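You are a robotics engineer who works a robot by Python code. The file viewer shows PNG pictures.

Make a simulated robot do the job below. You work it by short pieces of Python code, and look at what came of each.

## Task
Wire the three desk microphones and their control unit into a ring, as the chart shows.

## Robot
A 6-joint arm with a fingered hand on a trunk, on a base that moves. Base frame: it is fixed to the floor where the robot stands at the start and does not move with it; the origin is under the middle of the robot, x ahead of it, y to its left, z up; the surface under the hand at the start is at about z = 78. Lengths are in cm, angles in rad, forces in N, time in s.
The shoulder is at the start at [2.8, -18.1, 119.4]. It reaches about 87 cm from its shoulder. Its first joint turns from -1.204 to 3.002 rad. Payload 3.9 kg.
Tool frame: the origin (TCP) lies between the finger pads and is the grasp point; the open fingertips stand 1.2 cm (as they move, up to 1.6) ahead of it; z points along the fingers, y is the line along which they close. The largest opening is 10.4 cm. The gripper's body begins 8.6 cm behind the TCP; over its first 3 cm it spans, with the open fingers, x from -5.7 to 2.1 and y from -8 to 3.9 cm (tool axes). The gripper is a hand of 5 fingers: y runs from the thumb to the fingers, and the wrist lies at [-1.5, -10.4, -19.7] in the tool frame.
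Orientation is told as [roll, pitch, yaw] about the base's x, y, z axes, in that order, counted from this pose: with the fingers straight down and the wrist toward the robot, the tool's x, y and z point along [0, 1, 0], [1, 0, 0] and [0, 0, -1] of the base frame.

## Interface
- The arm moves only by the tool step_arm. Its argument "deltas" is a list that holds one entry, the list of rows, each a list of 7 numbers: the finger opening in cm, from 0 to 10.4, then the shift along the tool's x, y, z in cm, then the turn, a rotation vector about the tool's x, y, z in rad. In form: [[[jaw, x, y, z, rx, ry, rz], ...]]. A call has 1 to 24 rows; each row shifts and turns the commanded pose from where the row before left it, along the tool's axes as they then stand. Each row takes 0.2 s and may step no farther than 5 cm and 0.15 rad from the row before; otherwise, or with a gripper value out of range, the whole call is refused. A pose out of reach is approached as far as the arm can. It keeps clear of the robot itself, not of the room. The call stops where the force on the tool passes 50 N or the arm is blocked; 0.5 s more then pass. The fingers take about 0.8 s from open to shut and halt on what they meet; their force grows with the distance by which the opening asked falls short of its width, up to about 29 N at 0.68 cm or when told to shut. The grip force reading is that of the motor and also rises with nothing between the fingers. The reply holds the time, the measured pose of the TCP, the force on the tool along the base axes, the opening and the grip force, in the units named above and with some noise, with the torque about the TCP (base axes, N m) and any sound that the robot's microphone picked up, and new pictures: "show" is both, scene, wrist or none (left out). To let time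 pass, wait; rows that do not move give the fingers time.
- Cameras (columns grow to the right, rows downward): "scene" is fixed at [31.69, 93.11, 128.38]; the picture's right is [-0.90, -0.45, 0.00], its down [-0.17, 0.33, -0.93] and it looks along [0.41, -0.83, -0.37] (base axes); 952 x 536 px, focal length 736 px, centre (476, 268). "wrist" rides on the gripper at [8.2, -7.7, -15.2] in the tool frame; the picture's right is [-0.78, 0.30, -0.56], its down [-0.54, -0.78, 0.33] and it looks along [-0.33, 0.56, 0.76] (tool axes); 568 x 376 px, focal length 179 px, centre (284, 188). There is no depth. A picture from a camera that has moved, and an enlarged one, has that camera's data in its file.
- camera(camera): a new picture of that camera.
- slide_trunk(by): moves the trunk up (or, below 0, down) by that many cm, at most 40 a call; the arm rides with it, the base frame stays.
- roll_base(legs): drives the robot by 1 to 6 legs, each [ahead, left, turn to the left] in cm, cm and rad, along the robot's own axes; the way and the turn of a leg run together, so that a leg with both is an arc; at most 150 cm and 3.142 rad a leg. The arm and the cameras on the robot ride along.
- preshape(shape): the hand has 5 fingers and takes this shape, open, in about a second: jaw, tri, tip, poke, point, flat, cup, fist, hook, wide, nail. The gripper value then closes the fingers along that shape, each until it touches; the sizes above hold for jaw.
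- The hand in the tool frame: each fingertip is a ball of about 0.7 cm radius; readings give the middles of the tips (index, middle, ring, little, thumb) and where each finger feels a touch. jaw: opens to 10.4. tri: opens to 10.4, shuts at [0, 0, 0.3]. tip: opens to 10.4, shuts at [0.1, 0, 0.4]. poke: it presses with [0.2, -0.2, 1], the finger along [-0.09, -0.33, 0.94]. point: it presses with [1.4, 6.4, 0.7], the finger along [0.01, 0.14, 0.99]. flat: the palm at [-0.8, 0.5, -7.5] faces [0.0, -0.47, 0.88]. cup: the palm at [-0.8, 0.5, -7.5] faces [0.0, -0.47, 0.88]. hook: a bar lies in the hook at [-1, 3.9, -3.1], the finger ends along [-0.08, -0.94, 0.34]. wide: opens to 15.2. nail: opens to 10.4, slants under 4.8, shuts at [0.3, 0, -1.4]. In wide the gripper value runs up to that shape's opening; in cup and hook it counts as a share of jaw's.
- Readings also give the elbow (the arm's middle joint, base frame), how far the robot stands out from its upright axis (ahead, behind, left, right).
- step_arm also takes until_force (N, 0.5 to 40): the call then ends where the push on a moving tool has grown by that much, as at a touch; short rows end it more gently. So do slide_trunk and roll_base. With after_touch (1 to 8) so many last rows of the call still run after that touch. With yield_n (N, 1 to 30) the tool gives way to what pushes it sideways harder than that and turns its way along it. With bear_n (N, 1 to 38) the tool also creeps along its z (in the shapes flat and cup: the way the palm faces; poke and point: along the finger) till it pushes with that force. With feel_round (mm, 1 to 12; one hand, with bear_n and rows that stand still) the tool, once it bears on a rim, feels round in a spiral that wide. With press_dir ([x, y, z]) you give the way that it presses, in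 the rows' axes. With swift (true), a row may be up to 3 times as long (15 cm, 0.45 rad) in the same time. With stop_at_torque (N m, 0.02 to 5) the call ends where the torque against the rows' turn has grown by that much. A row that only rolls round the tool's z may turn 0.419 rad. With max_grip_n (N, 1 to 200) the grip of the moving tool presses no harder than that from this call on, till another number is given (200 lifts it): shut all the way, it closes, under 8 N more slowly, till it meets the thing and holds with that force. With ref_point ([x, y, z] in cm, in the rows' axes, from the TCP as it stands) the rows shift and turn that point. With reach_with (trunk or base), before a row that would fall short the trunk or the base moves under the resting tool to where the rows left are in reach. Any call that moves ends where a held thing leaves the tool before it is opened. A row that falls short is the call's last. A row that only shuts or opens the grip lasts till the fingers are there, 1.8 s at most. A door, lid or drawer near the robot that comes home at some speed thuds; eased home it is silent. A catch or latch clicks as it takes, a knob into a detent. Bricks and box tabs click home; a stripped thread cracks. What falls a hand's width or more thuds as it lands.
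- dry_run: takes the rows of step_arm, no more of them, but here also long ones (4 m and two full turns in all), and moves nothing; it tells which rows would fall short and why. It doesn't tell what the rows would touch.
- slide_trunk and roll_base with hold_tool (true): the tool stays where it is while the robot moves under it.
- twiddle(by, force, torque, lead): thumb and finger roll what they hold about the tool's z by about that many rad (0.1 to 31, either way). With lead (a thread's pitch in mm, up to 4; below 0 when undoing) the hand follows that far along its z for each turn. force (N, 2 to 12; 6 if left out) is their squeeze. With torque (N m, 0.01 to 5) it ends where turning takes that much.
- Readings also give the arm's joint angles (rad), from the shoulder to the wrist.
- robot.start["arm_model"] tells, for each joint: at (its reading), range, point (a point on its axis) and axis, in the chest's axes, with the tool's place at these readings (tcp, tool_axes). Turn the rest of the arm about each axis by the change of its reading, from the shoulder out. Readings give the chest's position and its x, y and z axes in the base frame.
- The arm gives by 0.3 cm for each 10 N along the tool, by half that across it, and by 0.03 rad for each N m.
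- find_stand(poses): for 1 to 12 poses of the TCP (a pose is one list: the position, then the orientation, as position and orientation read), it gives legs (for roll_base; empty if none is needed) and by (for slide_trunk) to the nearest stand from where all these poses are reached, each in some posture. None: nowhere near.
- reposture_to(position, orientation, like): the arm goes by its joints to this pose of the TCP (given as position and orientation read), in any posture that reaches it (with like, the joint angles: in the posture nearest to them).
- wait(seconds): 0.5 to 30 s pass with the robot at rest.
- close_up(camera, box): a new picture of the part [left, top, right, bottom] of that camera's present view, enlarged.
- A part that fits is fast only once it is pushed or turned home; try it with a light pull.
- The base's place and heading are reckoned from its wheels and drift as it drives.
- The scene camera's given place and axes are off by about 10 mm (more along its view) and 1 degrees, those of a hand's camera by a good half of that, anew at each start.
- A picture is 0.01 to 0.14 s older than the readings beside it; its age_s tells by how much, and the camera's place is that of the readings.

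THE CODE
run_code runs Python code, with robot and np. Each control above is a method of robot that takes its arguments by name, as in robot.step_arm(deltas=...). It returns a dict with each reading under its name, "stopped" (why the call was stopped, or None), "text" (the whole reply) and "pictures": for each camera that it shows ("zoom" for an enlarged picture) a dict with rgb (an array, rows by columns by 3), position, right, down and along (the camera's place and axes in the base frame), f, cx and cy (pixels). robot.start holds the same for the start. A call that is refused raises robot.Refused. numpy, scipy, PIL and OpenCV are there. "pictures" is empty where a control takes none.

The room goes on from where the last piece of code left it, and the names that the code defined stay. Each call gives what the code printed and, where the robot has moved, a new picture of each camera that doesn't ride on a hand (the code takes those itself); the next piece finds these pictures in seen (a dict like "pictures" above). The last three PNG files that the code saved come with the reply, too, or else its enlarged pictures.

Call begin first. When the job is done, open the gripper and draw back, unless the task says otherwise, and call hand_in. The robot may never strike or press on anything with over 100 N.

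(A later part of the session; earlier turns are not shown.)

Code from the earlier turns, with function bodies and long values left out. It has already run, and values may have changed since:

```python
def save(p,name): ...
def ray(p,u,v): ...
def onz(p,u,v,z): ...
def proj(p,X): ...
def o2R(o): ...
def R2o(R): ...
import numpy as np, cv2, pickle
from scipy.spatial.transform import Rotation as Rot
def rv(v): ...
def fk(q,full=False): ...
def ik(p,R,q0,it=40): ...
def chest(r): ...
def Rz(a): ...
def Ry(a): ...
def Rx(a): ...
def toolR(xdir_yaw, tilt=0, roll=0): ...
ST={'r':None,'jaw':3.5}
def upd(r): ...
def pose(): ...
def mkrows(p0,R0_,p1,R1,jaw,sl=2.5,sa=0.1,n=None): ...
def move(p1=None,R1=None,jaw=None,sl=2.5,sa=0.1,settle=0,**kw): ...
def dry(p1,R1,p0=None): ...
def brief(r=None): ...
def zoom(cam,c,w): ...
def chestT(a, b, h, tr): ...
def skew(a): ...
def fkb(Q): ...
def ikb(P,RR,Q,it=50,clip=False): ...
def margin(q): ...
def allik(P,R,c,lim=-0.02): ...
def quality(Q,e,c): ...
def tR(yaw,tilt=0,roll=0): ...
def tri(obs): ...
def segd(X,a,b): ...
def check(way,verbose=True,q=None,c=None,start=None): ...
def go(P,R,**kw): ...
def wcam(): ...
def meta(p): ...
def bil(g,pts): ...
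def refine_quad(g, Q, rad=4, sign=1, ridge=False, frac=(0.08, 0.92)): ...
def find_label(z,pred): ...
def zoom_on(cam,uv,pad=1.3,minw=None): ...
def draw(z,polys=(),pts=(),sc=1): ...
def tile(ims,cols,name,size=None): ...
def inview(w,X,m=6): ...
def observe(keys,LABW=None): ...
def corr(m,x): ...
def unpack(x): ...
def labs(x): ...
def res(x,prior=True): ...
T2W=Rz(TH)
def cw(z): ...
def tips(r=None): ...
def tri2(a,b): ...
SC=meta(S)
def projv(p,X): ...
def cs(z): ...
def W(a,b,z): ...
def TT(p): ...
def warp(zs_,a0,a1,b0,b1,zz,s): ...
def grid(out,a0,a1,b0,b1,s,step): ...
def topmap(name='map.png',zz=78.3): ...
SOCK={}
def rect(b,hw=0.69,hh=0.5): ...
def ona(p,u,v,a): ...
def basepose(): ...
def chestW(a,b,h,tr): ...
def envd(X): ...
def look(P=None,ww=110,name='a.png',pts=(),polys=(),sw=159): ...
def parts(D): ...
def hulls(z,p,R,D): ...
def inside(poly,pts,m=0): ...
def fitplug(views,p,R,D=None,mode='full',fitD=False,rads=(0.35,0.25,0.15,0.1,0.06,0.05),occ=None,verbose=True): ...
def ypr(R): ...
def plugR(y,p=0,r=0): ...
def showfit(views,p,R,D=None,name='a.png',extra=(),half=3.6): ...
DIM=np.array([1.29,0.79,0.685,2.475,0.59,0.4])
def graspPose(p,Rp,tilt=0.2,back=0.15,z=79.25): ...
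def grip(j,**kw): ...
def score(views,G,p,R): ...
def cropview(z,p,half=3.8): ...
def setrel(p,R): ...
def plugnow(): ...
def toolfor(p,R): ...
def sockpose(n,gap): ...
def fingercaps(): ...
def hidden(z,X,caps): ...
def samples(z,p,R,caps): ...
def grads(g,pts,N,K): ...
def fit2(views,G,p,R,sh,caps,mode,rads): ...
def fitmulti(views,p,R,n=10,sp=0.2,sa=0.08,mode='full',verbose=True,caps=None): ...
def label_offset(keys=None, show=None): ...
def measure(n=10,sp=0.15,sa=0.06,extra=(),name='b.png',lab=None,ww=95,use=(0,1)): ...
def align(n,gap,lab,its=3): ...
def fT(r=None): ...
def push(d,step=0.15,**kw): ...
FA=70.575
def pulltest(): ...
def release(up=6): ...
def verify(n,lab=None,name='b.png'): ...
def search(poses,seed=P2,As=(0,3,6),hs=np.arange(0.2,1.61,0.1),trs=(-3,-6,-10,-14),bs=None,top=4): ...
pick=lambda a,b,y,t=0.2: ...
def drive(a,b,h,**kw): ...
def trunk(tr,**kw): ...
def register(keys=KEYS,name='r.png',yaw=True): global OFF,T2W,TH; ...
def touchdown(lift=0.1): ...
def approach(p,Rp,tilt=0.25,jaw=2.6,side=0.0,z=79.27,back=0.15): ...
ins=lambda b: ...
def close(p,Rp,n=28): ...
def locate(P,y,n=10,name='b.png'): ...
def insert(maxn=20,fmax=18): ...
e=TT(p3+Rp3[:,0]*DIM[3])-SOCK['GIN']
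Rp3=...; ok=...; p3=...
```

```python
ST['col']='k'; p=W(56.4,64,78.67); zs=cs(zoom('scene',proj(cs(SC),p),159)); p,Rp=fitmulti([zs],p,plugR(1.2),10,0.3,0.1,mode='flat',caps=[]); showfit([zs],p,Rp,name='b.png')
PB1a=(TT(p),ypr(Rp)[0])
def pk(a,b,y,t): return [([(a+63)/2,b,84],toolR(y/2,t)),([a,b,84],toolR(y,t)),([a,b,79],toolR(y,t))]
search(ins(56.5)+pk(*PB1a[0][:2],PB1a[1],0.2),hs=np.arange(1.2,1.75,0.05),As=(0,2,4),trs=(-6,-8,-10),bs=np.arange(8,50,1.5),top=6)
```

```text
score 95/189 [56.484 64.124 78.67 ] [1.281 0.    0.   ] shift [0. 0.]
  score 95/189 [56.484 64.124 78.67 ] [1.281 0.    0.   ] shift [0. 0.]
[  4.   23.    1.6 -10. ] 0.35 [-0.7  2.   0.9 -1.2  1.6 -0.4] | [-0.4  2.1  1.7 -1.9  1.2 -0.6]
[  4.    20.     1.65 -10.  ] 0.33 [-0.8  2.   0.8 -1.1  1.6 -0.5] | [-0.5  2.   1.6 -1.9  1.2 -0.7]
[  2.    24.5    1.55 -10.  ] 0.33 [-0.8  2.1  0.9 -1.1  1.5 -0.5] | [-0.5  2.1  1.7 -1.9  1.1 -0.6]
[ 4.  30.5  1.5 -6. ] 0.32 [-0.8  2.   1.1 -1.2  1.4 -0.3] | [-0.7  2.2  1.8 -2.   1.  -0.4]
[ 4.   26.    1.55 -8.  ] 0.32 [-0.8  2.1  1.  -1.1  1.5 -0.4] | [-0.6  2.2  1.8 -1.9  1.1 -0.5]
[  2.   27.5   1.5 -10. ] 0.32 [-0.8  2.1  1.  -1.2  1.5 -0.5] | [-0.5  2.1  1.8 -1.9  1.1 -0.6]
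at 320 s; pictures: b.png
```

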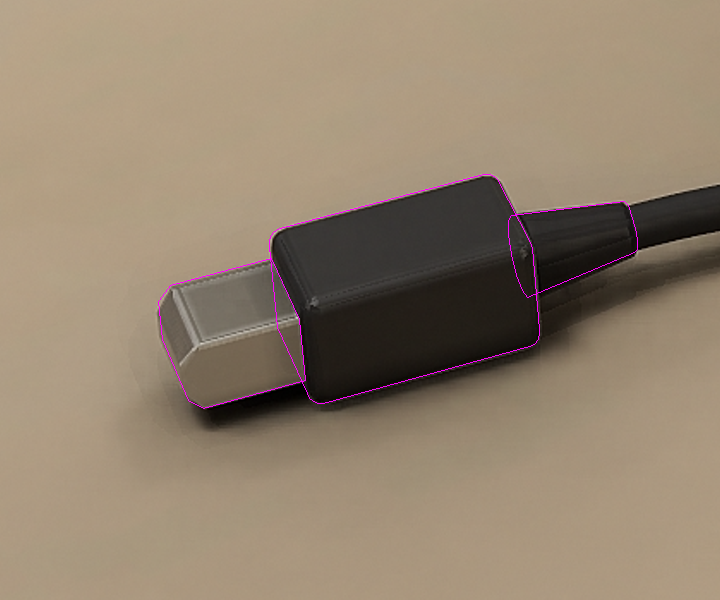

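```python
go(W(61,43,91),tR(0.1,0.2))
trunk(-10)
drive(2.5,24.5,1.55)
go(W(60,57,89),tR(0.4,0.2),settle=2)
register(['ctrl','green'])
go(W(56.5,61.5,85),tR(1.0,0.2),jaw=2.8,settle=2)
p,Rp=locate(PB1a[0],PB1a[1])
Pg,Rg=graspPose(p,Rp,0.2); check([(Pg+[0,0,4],Rg),(Pg,Rg),(Pg+[0,0,4],Rg),(W(61,60,84),tR(0.6,0.2)),(W(64,56.5,83),tR(0,0.2)),(W(69.3,56.5,81.7),tR(0,0.2))])
```

```text
base [ 2.44 24.67  1.56 -9.9 ] tcp [56.166 61.549 89.05 ]
register ['ctrl', 'green'] shift [ 0.312 -0.101 -0.075] yaw 0.0003 rms 0.019
  score 98/189 [56.485 64.122 78.67 ] [1.282 0.    0.   ] shift [0. 0.]
  score 98/189 [56.485 64.122 78.67 ] [1.282 0.    0.   ] shift [0. 0.]
  score 88/186 [56.629 64.194 78.67 ] [1.271 0.    0.   ] shift [0. 0.]
  score 88/186 [56.629 64.197 78.67 ] [1.272 0.    0.   ] shift [0. 0.]
quality 0.34 margin 0.34 {'table': 4.0, 'units': 0.4, 'mic': 18.8} [-0.81  2.08  0.87 -1.12  1.53 -0.49]
at 328 s; pictures: scene, r.png, a.png, b.png
```

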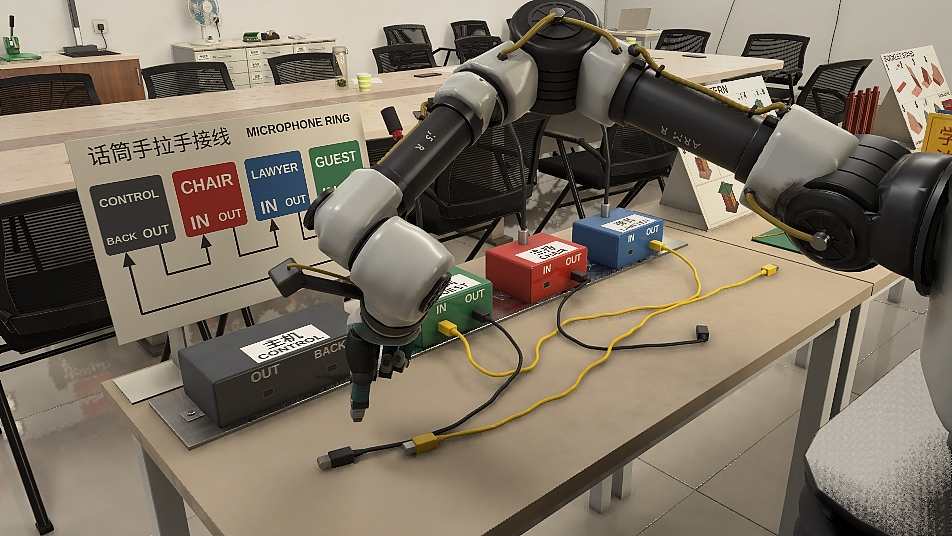

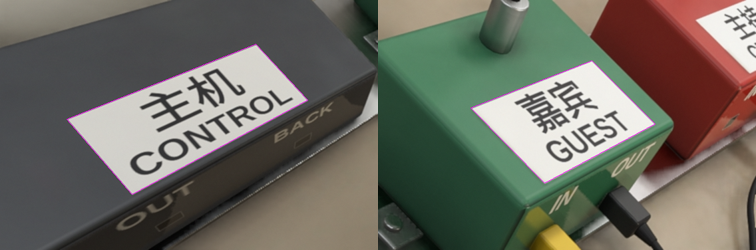

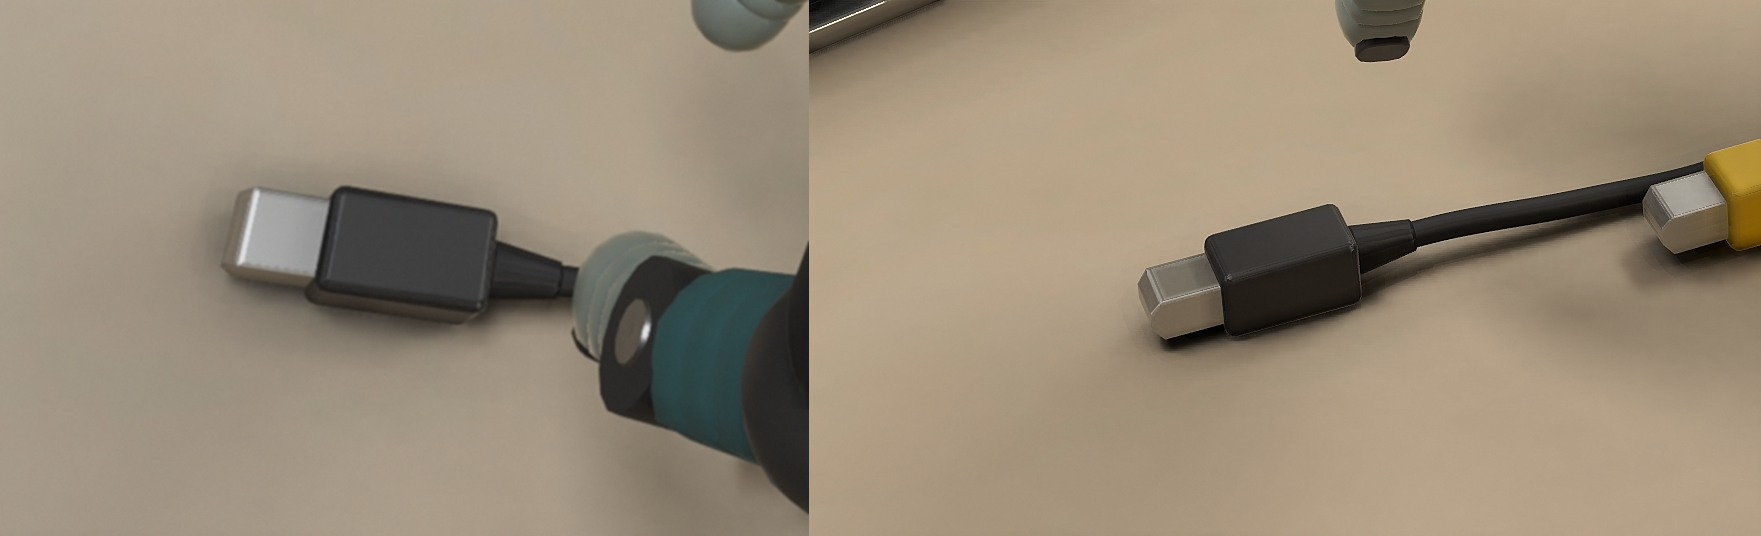

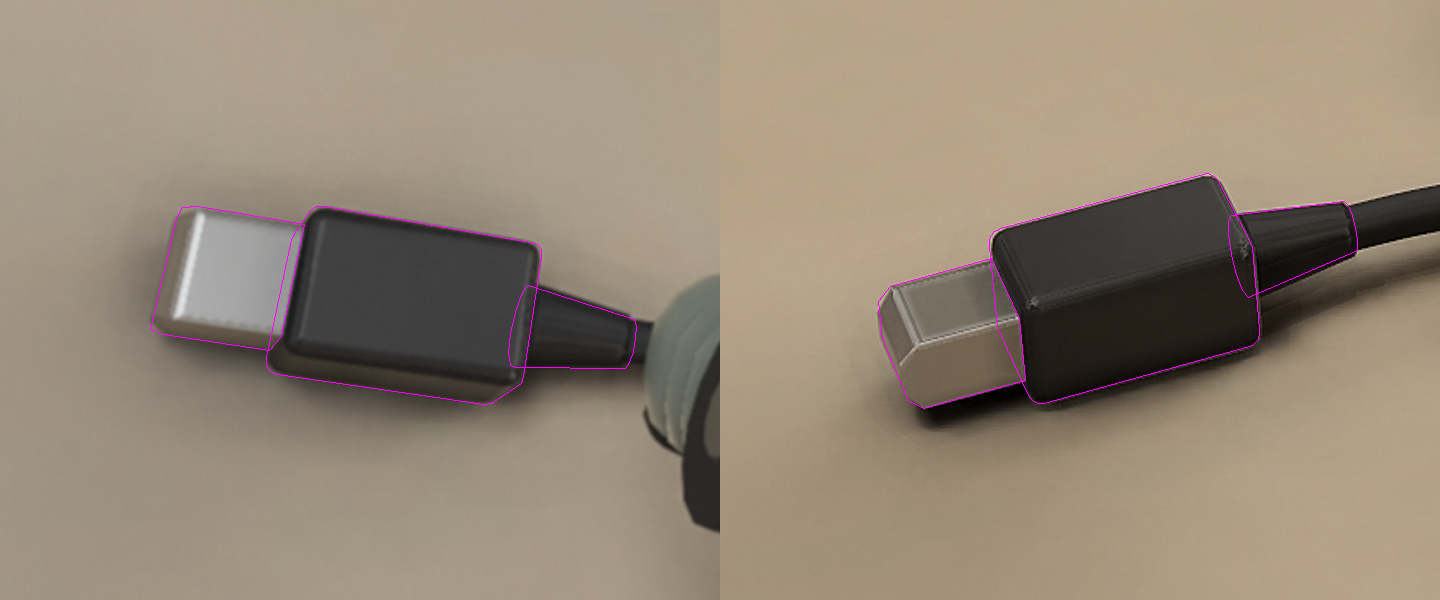

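```python
Pg,Rg=approach(p,Rp,tilt=0.2,z=79.27,back=0.3,jaw=2.8)
close(p,Rp)
P,R=pose(); move(P+[0,0,3.5],R,sl=0.8,settle=1); print(ST['r']['fingertips'],ST['r']['gripper_force'])
go(*toolfor(W(60.5,60,83.5),plugR(0.6)),sl=0.9,sa=0.07)
go(*toolfor(W(63.5,56.5,82.5),plugR(0)),sl=0.9,sa=0.07,settle=3)
wv=cw(wcam()); draw(wv,sc=2).save('c.png')
p3,Rp3=measure(n=12,sp=0.2,sa=0.1,lab='ctrl')
```

```text
quality 0.37 margin 0.53 {'table': 4.0, 'units': 8.9, 'mic': 26.1} [-0.43  2.04  1.72 -1.94  1.17 -0.68]
miss [ 0.239 -0.083 -0.125] F [ 0.9 -0.3  0.6]
1.58 28.1 [0.14, 1.3, 0.27] [0.17, -1.18, 0.23] [[0.18, 0.91, 0.29], None, None, None, [0.04, -0.62, 0.11]]
rel [ 0.074 -0.018  0.811] [0.002 0.203 0.008]
[[0.04, 1.21, 0.32], [-0.72, -0.24, -5.79], [-2.47, -0.43, -6.48], [-3.69, -0.48, -7.04], [0.17, -1.18, 0.23]] 28.0
label edges 8 offset [0.143 0.031 0.017] res [-0.001  0.001  0.009 -0.003 -0.001  0.004  0.012 -0.006]
  score 99/205 [63.686 56.499 82.626] [ 0.101 -0.036 -0.06 ] shift [ 0.023 -0.021]
  score 99/205 [63.687 56.498 82.624] [ 0.101 -0.036 -0.057] shift [ 0.022 -0.022]
rel [0.252 0.157 0.784] [ 0.095  0.169 -0.032]
tip [66.221 56.755 82.719]
at 341 s; pictures: scene, c.png, a.png, b.png
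```

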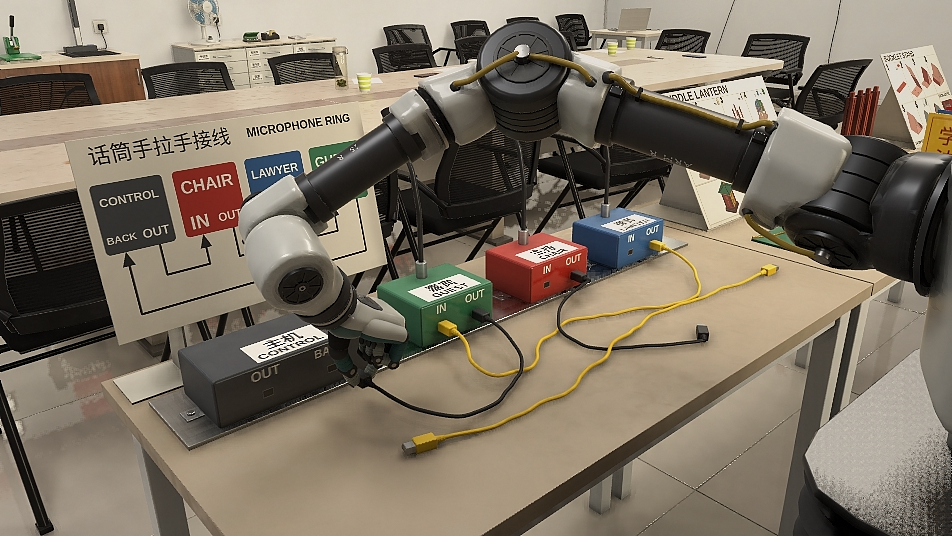

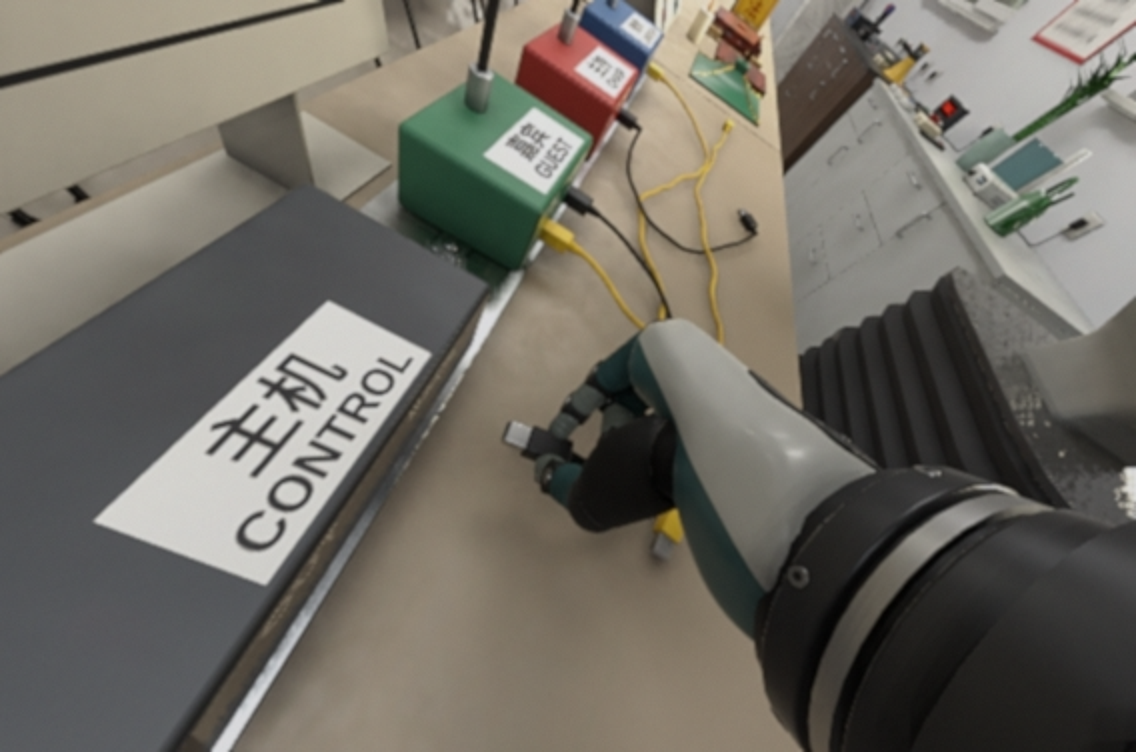

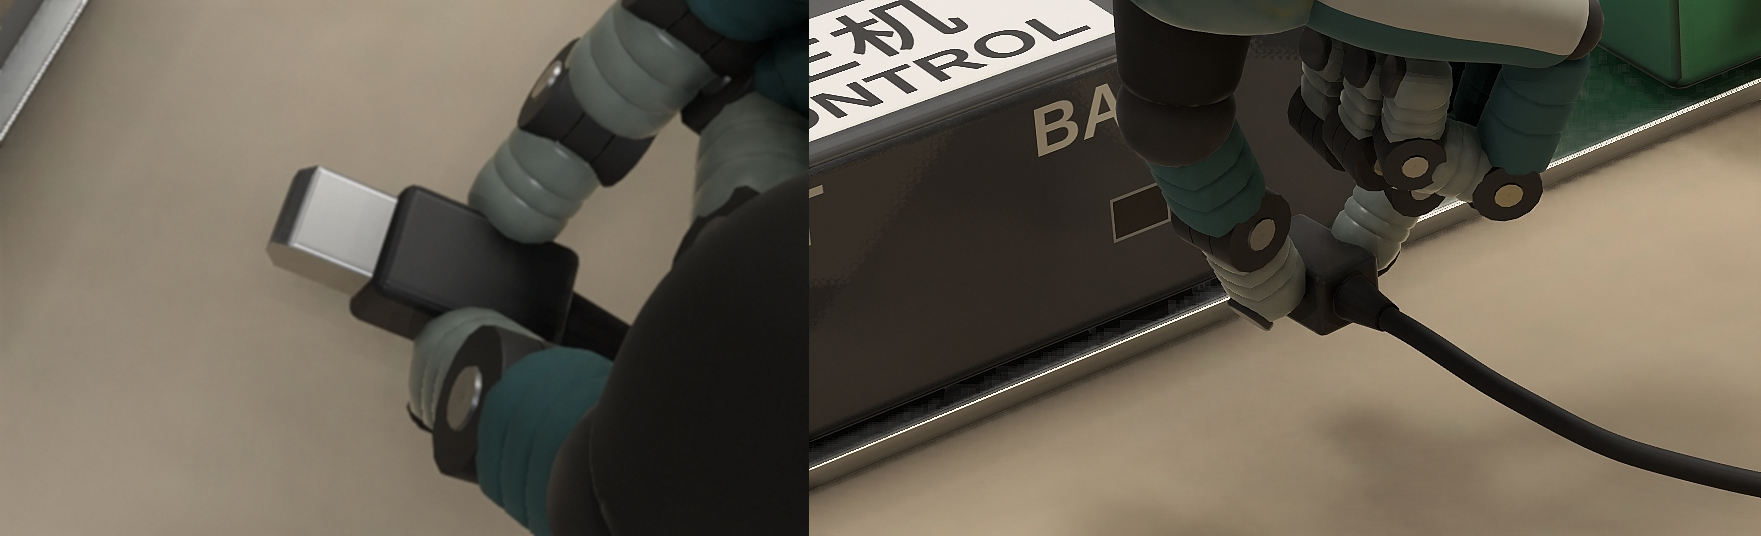

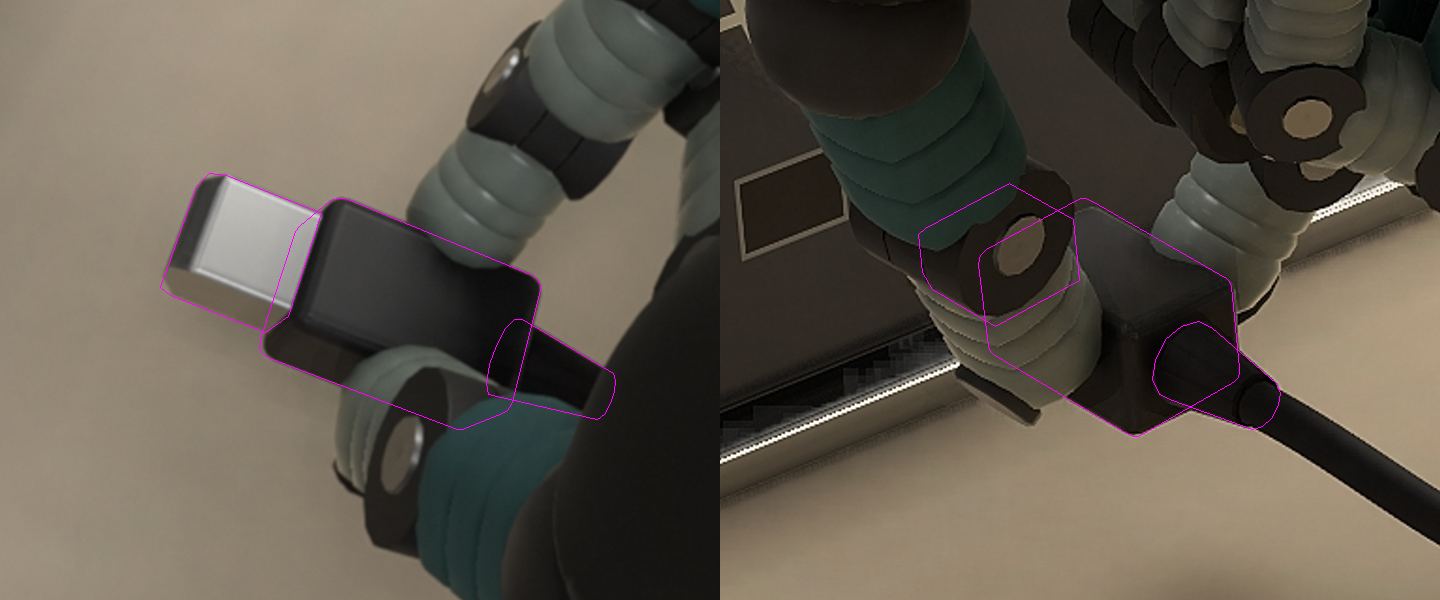

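```python
Xc=tri([(cs(SC),385,262),(wv,193,25)]); print('chart corner',TT(Xc),proj(cs(SC),Xc))
Pt,Rt=toolfor(*sockpose('BACK',-1.4)); print('camera at end',TT(Pt+Rt@np.array([8.2,-7.7,-15.2])))
assert TT(Xc)[0]-TT(Pt+Rt@np.array([8.2,-7.7,-15.2]))[0]>5
move(*toolfor(*sockpose('BACK',0.6)),sl=0.6,sa=0.03,settle=2)
ok=align('BACK',0.45,'ctrl',5); print(ok); print(ST['r']['fingertips'])
```

```text
chart corner [84.331 38.191 86.968] [384.847 262.869]
camera at end [75.272 62.963 98.604]
label edges 8 offset [0.098 0.134 0.039] res [-0.001  0.005  0.01  -0.003 -0.002  0.008  0.012 -0.005]
  score 79/174 [67.591 56.487 81.08 ] [-0.099  0.052  0.025] shift [-0.013 -0.04 ]
  score 79/174 [67.591 56.489 81.08 ] [-0.099  0.052  0.026] shift [-0.014 -0.038]
rel [0.298 0.198 0.851] [-0.011  0.215 -0.026]
tip [70.125 56.236 80.948]
err [-0.45  -0.221 -0.225] [-0.099  0.052  0.025]
label edges 8 offset [0.097 0.003 0.095] res [-0.003  0.008  0.007  0.001 -0.002  0.011  0.01  -0.001]
  score 86/218 [67.69  56.504 81.373] [-0.064 -0.062 -0.019] shift [0.001 0.002]
  score 85/218 [67.69  56.517 81.399] [-0.053 -0.085 -0.036] shift [0.012 0.014]
rel [0.391 0.22  0.567] [-0.062  0.152 -0.062]
tip [70.23  56.342 81.531]
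err [-0.345 -0.115  0.358] [-0.064 -0.062 -0.019]
label edges 8 offset [0.206 0.051 0.055] res [ 0.001  0.004  0.015 -0.005 -0.001  0.005  0.015 -0.006]
  score 78/182 [67.571 56.422 81.043] [0.008 0.032 0.017] shift [-0.018 -0.041]
  score 78/181 [67.571 56.423 81.043] [0.007 0.034 0.021] shift [-0.019 -0.04 ]
rel [0.437 0.316 0.819] [-0.059  0.181 -0.036]
tip [70.119 56.441 80.96 ]
err [-0.456 -0.015 -0.213] [0.008 0.032 0.017]
label edges 8 offset [ 0.102 -0.024  0.127] res [-0.003  0.009  0.006  0.003  0.002  0.011  0.008 -0.001]
  score 88/208 [67.207 56.536 81.153] [ 0.25  -0.003 -0.011] shift [-0.085  0.072]
  score 87/208 [67.204 56.539 81.159] [ 0.251 -0.006 -0.015] shift [-0.08   0.074]
rel [0.133 0.039 0.672] [ 0.196  0.185 -0.005]
tip [69.678 57.168 81.16 ]
err [-0.897  0.712 -0.012] [ 0.25  -0.003 -0.011]
label edges 8 offset [0.145 0.062 0.034] res [-0.004  0.01   0.004 -0.001 -0.005  0.015  0.008 -0.003]
  score 80/163 [67.9   56.368 81.095] [-0.203  0.029 -0.006] shift [-0.014 -0.026]
  score 80/163 [67.9   56.368 81.095] [-0.203  0.029 -0.006] shift [-0.014 -0.026]
rel [0.414 0.137 0.85 ] [-0.017  0.212 -0.047]
tip [70.396 55.854 81.02 ]
err [-0.179 -0.603 -0.152] [-0.203  0.029 -0.006]
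False
[[0.14, 1.14, 0.17], [-0.72, -0.24, -5.79], [-2.47, -0.43, -6.48], [-3.69, -0.48, -7.04], [0.14, -1.31, 0.17]]
at 349 s; pictures: scene, a.png, b.png
```

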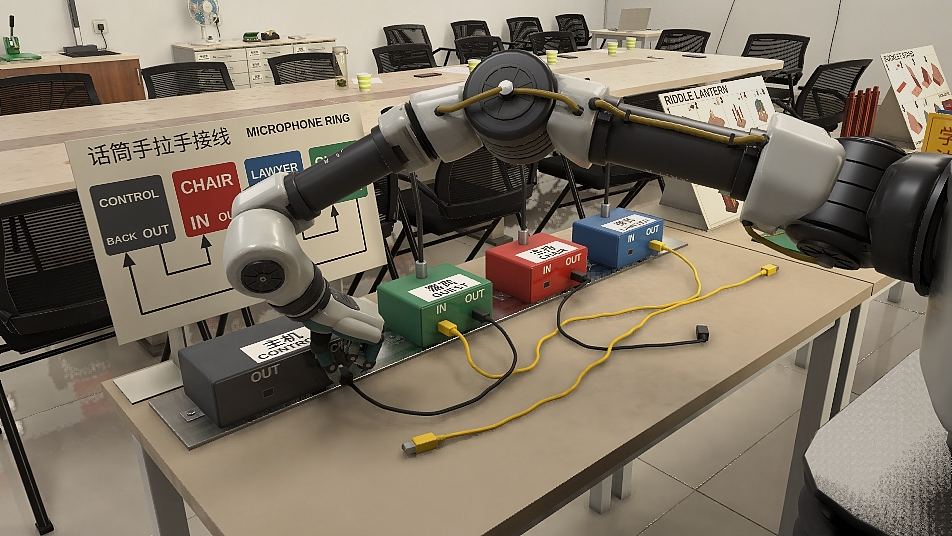

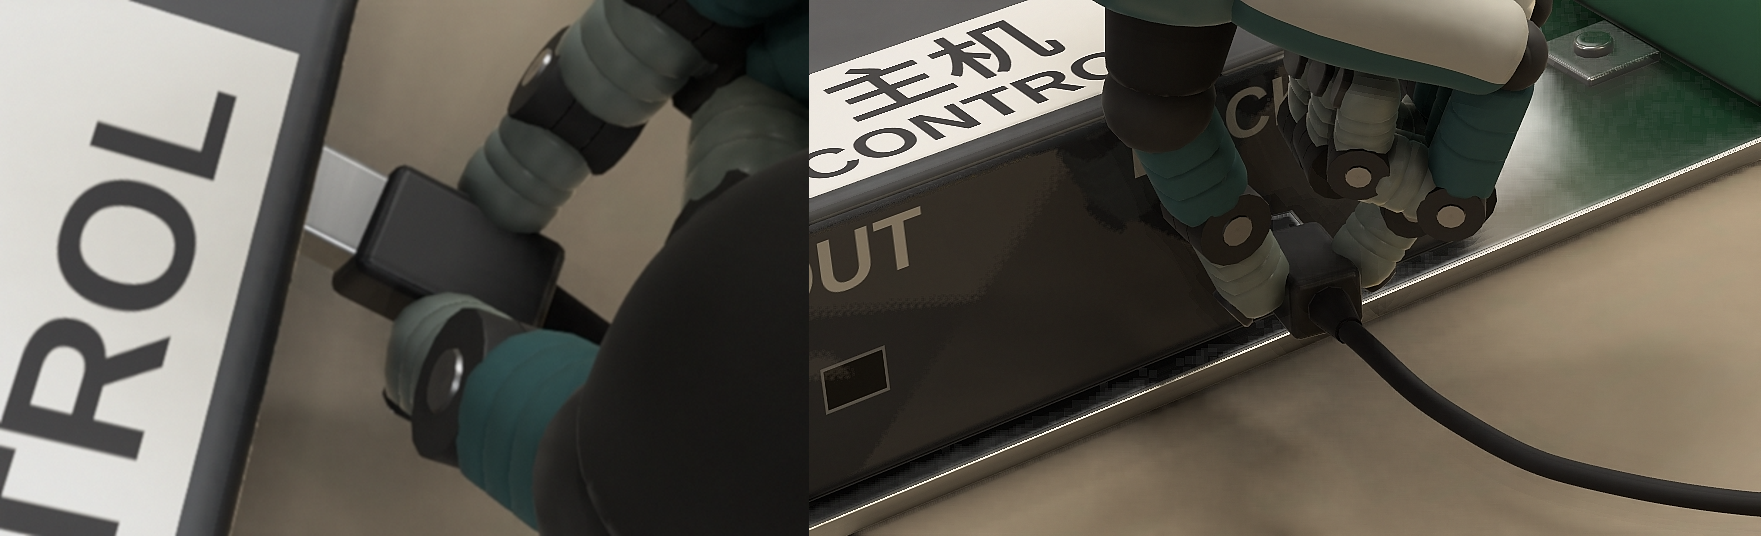

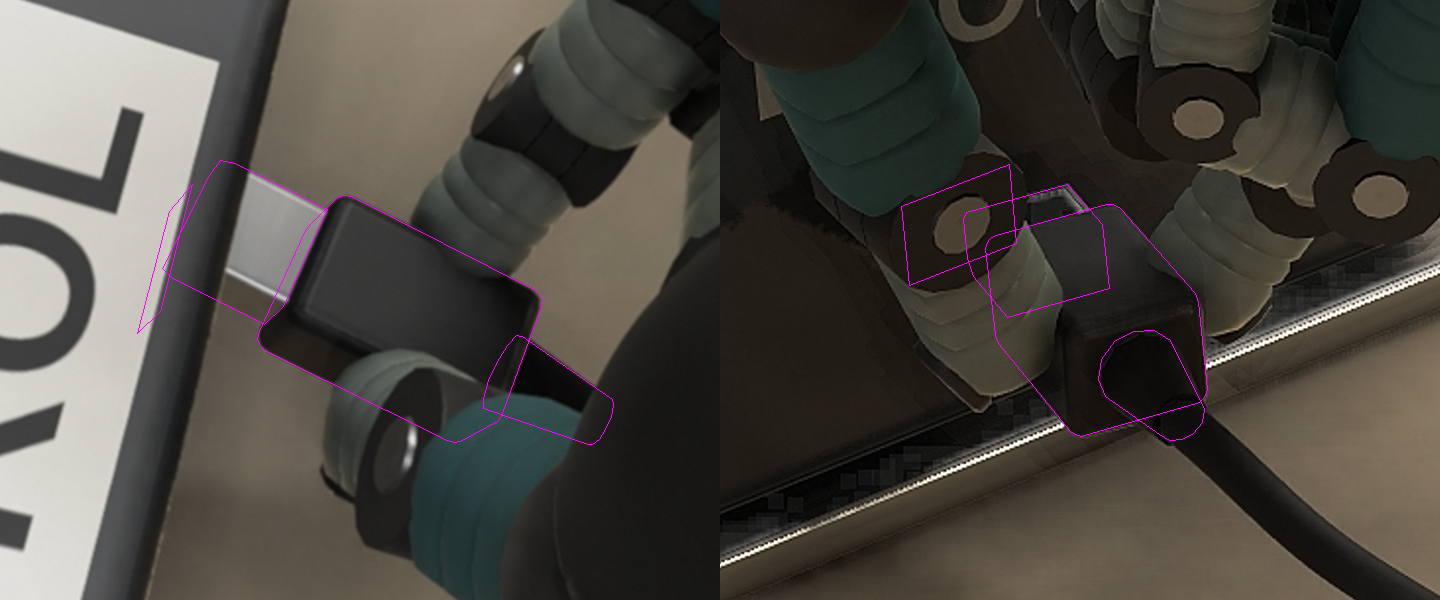

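```python
P,R=pose()
move(P+T2W@np.array([-1.5,0,0.1]),tR(-0.03,0.19),sl=0.5,sa=0.04,settle=1)
def watch(n=6,dt=0.6,name='c.png'):
    ims=[]
    for i in range(n):
        r=upd(robot.wait(seconds=dt)); p,R=plugnow(); zw=cw(zoom('wrist',proj(cw(wcam()),pose()[0]+pose()[1][:,0]*1.0),95))
        pp,RR=fitmulti([zw],p,R,6,0.1,0.08,mode='flat',verbose=False); P,Rt=pose()
        print(r['clock'],'rel',(Rt.T@(pp-P)).round(2),'yaw %.3f'%ypr(RR)[0],r['fingertips'][0],r['fingertips'][4],r['gripper_force']); ims.append(draw(zw))
    tile(ims,3,name,(480,318))
watch()
```

```text
350.5 rel [0.13 0.24 0.8 ] yaw -0.026 [0.14, 1.14, 0.17] [0.14, -1.31, 0.17] 28.5
351.1 rel [0.12 0.24 0.8 ] yaw -0.026 [0.14, 1.14, 0.17] [0.14, -1.31, 0.17] 28.0
351.7 rel [0.12 0.24 0.8 ] yaw -0.026 [0.14, 1.14, 0.17] [0.14, -1.31, 0.17] 28.2
352.3 rel [0.12 0.23 0.79] yaw -0.026 [0.14, 1.14, 0.17] [0.14, -1.31, 0.17] 27.7
352.9 rel [0.12 0.23 0.79] yaw -0.026 [0.14, 1.14, 0.17] [0.14, -1.31, 0.17] 28.2
353.5 rel [0.12 0.24 0.8 ] yaw -0.026 [0.14, 1.14, 0.17] [0.14, -1.31, 0.17] 27.7
at 354 s; pictures: scene, c.png
```

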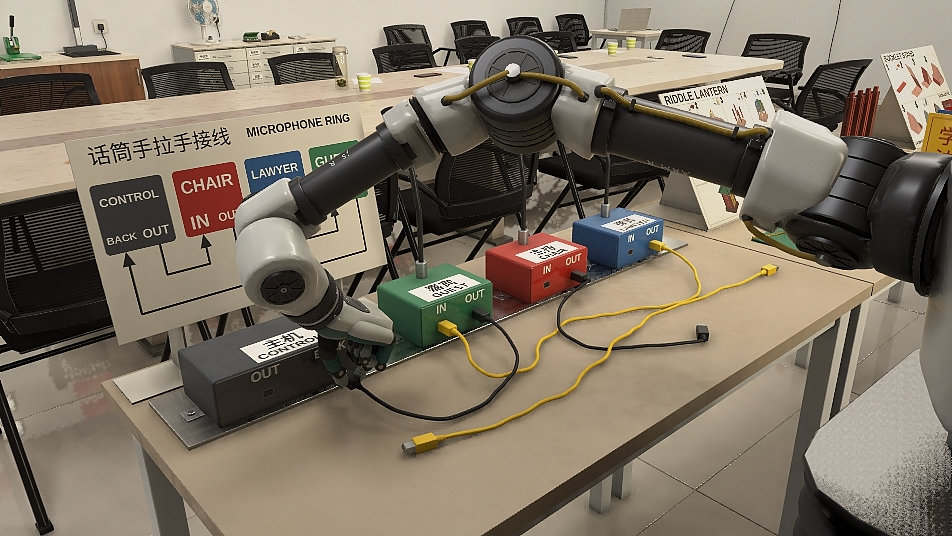

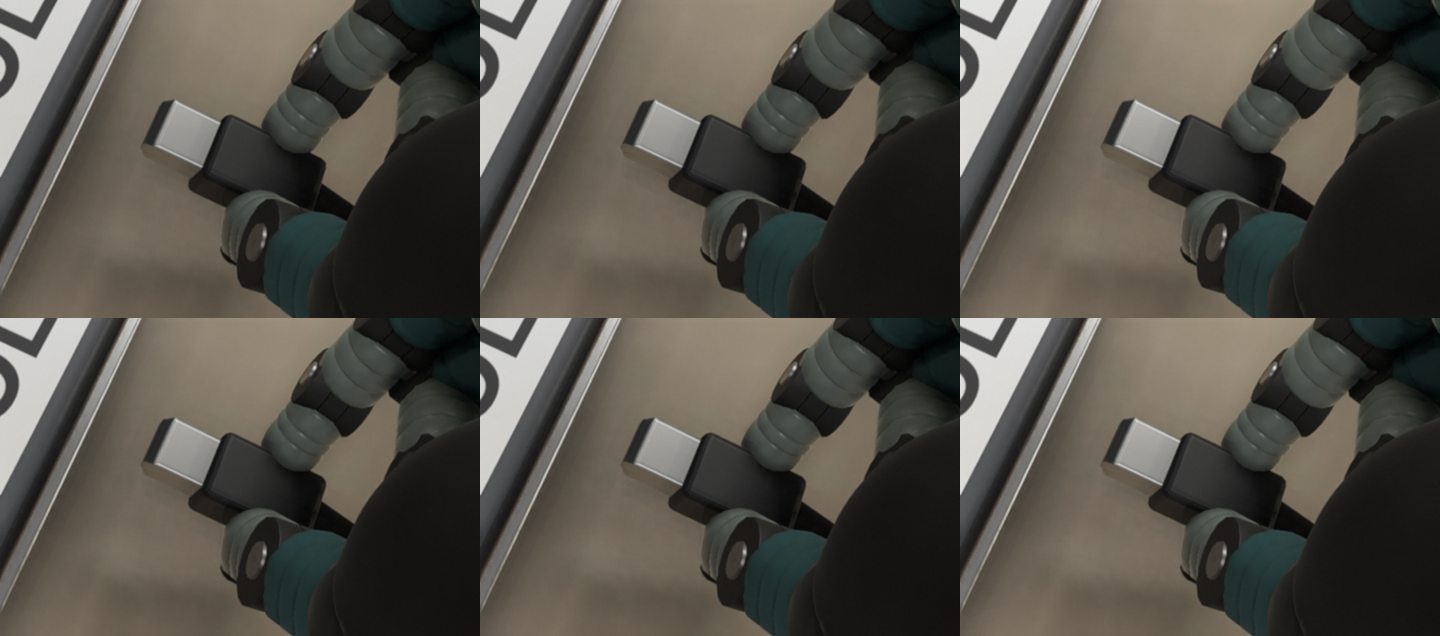

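```python
def bright(z,g=0.55):
    o=dict(z); o['rgb']=(255*(z['rgb']/255.)**g).astype(np.uint8); return o
def bodygrad(g,P,N):
    if ST['col']=='y': return np.maximum(0,bil(g[...,2],P-N)-bil(g[...,2],P+N))
    d=bil(g[...,0],P+N)-bil(g[...,0],P-N); return np.maximum(d,-0.6*d)*0.9
def measure(n=12,sp=0.1,sa=0.06,extra=(),name='b.png',lab=None,ww=95,use=(0,1)):
    p,R=plugnow(); zw,zs=look(p+R[:,0]*0.8,ww=ww)
    if ST['col']=='k': zw,zs=bright(zw,0.8),bright(zs)
    if lab:
        lo=label_offset([lab])
        if lo is not None: zw['position']=zw['position']+T2W@lo
    p,R=fitmulti([[zw,zs][i] for i in use],p,R,n,sp,sa); showfit([shifted(zw,ST['sh']),zs],p,R,name=name,extra=extra); setrel(p,R); ST['views']=(zw,zs)
    print('tip',TT(p+R[:,0]*DIM[3])); return p,R
def align(n,gap,lab,its=3):
    for i in range(its):
        p,R=measure(lab=lab,extra=[rect(SOCK[n][1])]); e=TT(p+R[:,0]*DIM[3])-SOCK[n]; print('err',e,ypr(R))
        if abs(e[1])<0.05 and abs(e[2])<0.07 and np.abs(ypr(R)).max()<0.04 and abs(e[0]+gap)<0.25: return True
        if i<its-1:
            R2=R@rv(0.7*Rot.from_matrix(R.T@plugR(0)).as_rotvec()); tip=W(FA-gap,*SOCK[n][1:])
            move(*toolfor(tip-R2[:,0]*DIM[3],R2),sl=0.4,sa=0.03,settle=4)
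    return False
ok=align('BACK',0.5,'ctrl',5); print(ok)
```

```text
label edges 8 offset [ 0.178  0.062 -0.06 ] res [-0.003 -0.002  0.013 -0.006 -0.005  0.002  0.016 -0.008]
  score 98/205 [66.305 56.468 81.256] [ 0.001 -0.034 -0.06 ] shift [ 0.018 -0.005]
  score 98/206 [66.306 56.469 81.258] [ 0.001 -0.035 -0.061] shift [ 0.019 -0.005]
rel [0.36  0.126 0.752] [ 0.036  0.151 -0.06 ]
tip [68.854 56.47  81.342]
err [-1.721  0.014  0.169] [ 0.001 -0.034 -0.06 ]
label edges 8 offset [ 0.262  0.013 -0.024] res [-0.001 -0.001  0.01  -0.006 -0.002  0.004  0.013 -0.008]
  score 88/170 [67.537 56.4   81.149] [-0.02   0.034  0.002] shift [-0.02 -0.04]
  score 88/170 [67.537 56.4   81.149] [-0.02   0.034  0.003] shift [-0.02 -0.04]
rel [0.426 0.035 0.842] [ 0.013  0.201 -0.037]
tip [70.085 56.35  81.062]
err [-0.49  -0.106 -0.111] [-0.02   0.034  0.002]
label edges 8 offset [0.188 0.037 0.162] res [0.    0.001 0.013 0.001 0.002 0.007 0.017 0.   ]
  score 87/178 [67.532 56.532 81.22 ] [ 0.     0.002 -0.   ] shift [-0.017 -0.045]
  score 86/177 [67.532 56.532 81.217] [0.    0.004 0.   ] shift [-0.019 -0.045]
rel [0.375 0.053 0.852] [ 0.021  0.188 -0.038]
tip [70.082 56.534 81.214]
err [-0.493  0.077  0.041] [ 0.     0.002 -0.   ]
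label edges 8 offset [0.063 0.104 0.079] res [ 0.002  0.003  0.012 -0.004 -0.001  0.007  0.014 -0.003]
  score 95/195 [67.456 56.461 81.115] [ 0.013 -0.024 -0.012] shift [ 0.002 -0.017]
  score 95/195 [67.455 56.46  81.115] [ 0.013 -0.024 -0.012] shift [ 0.004 -0.017]
rel [ 0.356 -0.005  0.835] [ 0.035  0.162 -0.048]
tip [70.005 56.495 81.177]
err [-0.57   0.038  0.005] [ 0.013 -0.024 -0.012]
True
at 357 s; pictures: scene, a.png, b.png
```

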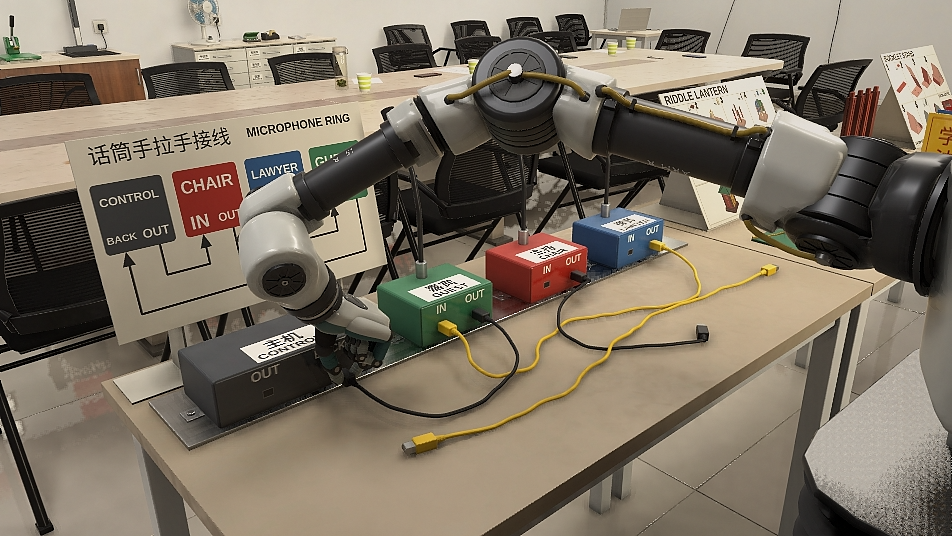

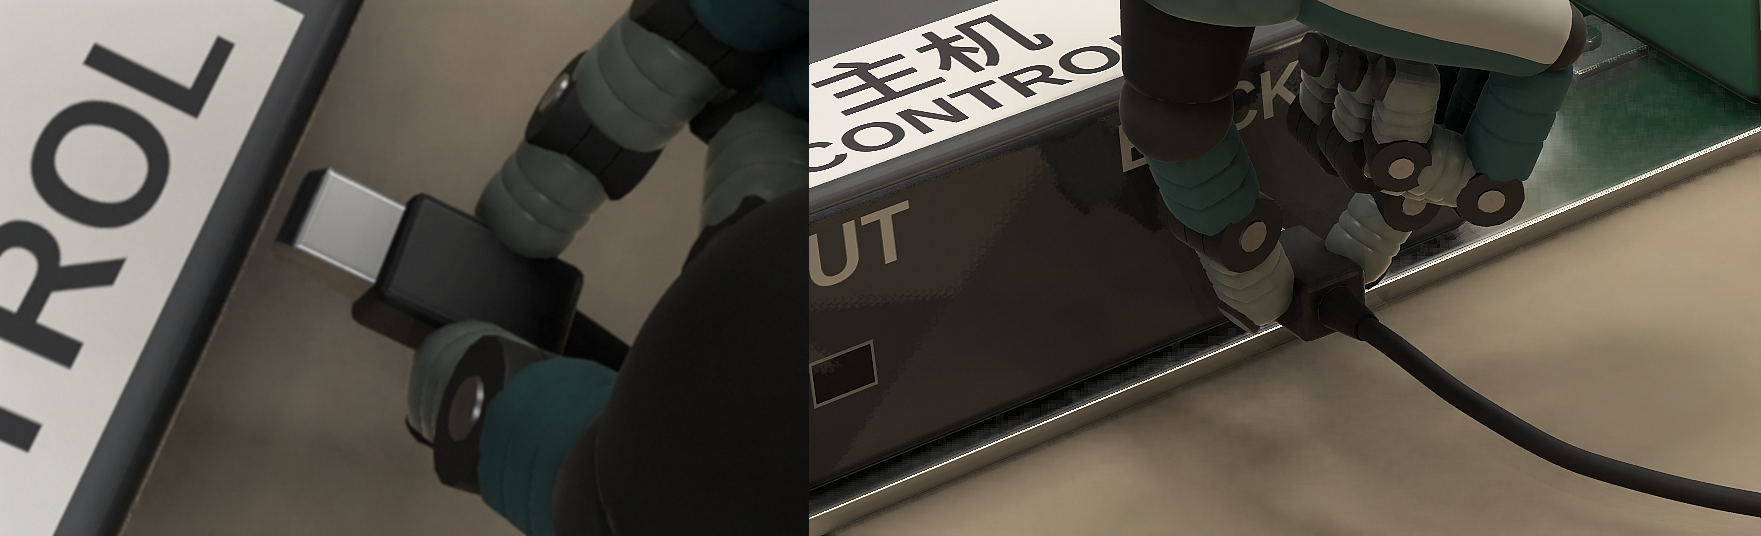

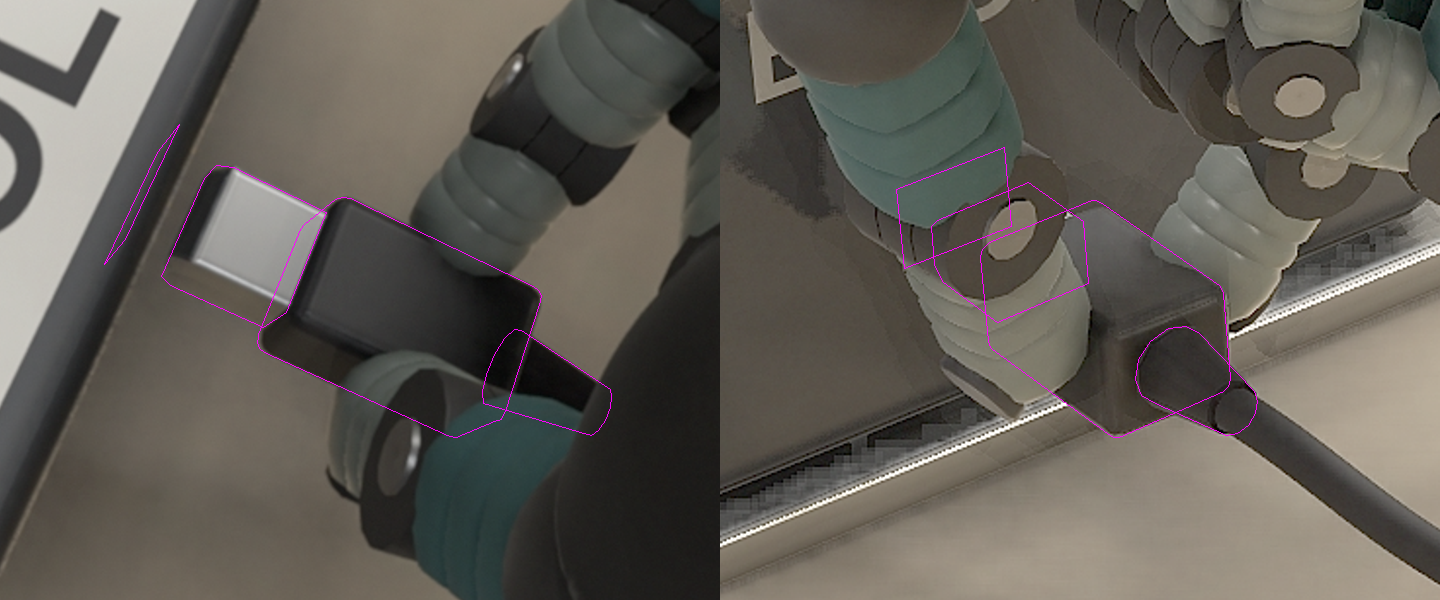

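```python
ok=insert()
p3,Rp3=measure(lab='ctrl')
```

```text
tcp [67.316 56.547 81.86 ] F [ 0.3  0.1 -0.3] tips [0.14, 1.14, 0.17] [0.14, -1.31, 0.17] g 27.9 []
tcp [67.5   56.437 81.83 ] F [-0.2  0.2 -0.1] tips [0.09, 1.03, 0.36] [0.0, -1.29, 0.16] g 28.0 []
tcp [67.88 56.32 81.85] F [-1.1  0.2  0.3] tips [0.21, 1.25, 0.38] [0.0, -1.29, 0.16] g 27.5 []
tcp [67.888 56.355 81.99 ] F [-2.  -0.9 -0.4] tips [0.21, 1.25, 0.38] [-0.11, -1.33, 0.24] g 27.4 []
tcp [68.175 56.416 81.94 ] F [-4.7 -1.2  1.1] tips [0.21, 1.25, 0.38] [-0.07, -1.2, 0.25] g 28.0 []
tcp [68.263 56.548 81.9  ] F [-5.1 -0.4  1.4] tips [0.21, 1.25, 0.38] [-0.16, -1.28, 0.21] g 27.7 []
tcp [68.506 56.236 81.93 ] F [-7.9 -0.7  1.3] tips [0.21, 1.25, 0.38] [-0.14, -1.23, 0.24] g 28.2 []
tcp [68.48  56.355 81.79 ] F [-11.2  -1.1   2.2] tips [0.21, 1.25, 0.38] [-0.14, -1.23, 0.24] g 28.5 []
tcp [68.558 56.375 81.92 ] F [-13.9  -0.4   1.6] tips [0.21, 1.25, 0.38] [-0.14, -1.23, 0.24] g 27.9 []
tcp [68.662 56.546 81.82 ] F [-16.8  -1.7   2.3] tips [0.21, 1.25, 0.38] [-0.14, -1.23, 0.24] g 27.7 []
tcp [68.866 56.466 81.93 ] F [-15.6  -1.    1. ] tips [0.21, 1.25, 0.38] [-0.14, -1.23, 0.24] g 28.0 []
tcp [68.803 56.462 81.99 ] F [-15.1   1.6  -0. ] tips [0.21, 1.25, 0.38] [-0.14, -1.23, 0.24] g 28.1 []
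tcp [68.993 56.527 81.87 ] F [-13.2  -0.1   0.6] tips [0.21, 1.25, 0.38] [0.12, -1.18, 0.21] g 27.4 ['heard: snap']
snapped True travel 2.0408799160438207
label edges 8 offset [ 0.188 -0.052 -0.086] res [-0.005  0.005  0.008 -0.005 -0.007  0.006  0.008 -0.007]
  score 45/110 [69.316 56.567 81.322] [ 0.111 -0.098 -0.019] shift [ 0.014 -0.025]
  score 45/105 [69.318 56.536 81.293] [ 0.059 -0.041  0.062] shift [ 0.004 -0.02 ]
rel [ 0.22  -0.024  0.598] [ 0.134  0.084 -0.034]
tip [71.838 56.848 81.573]
at 370 s; pictures: scene, a.png, b.png
```

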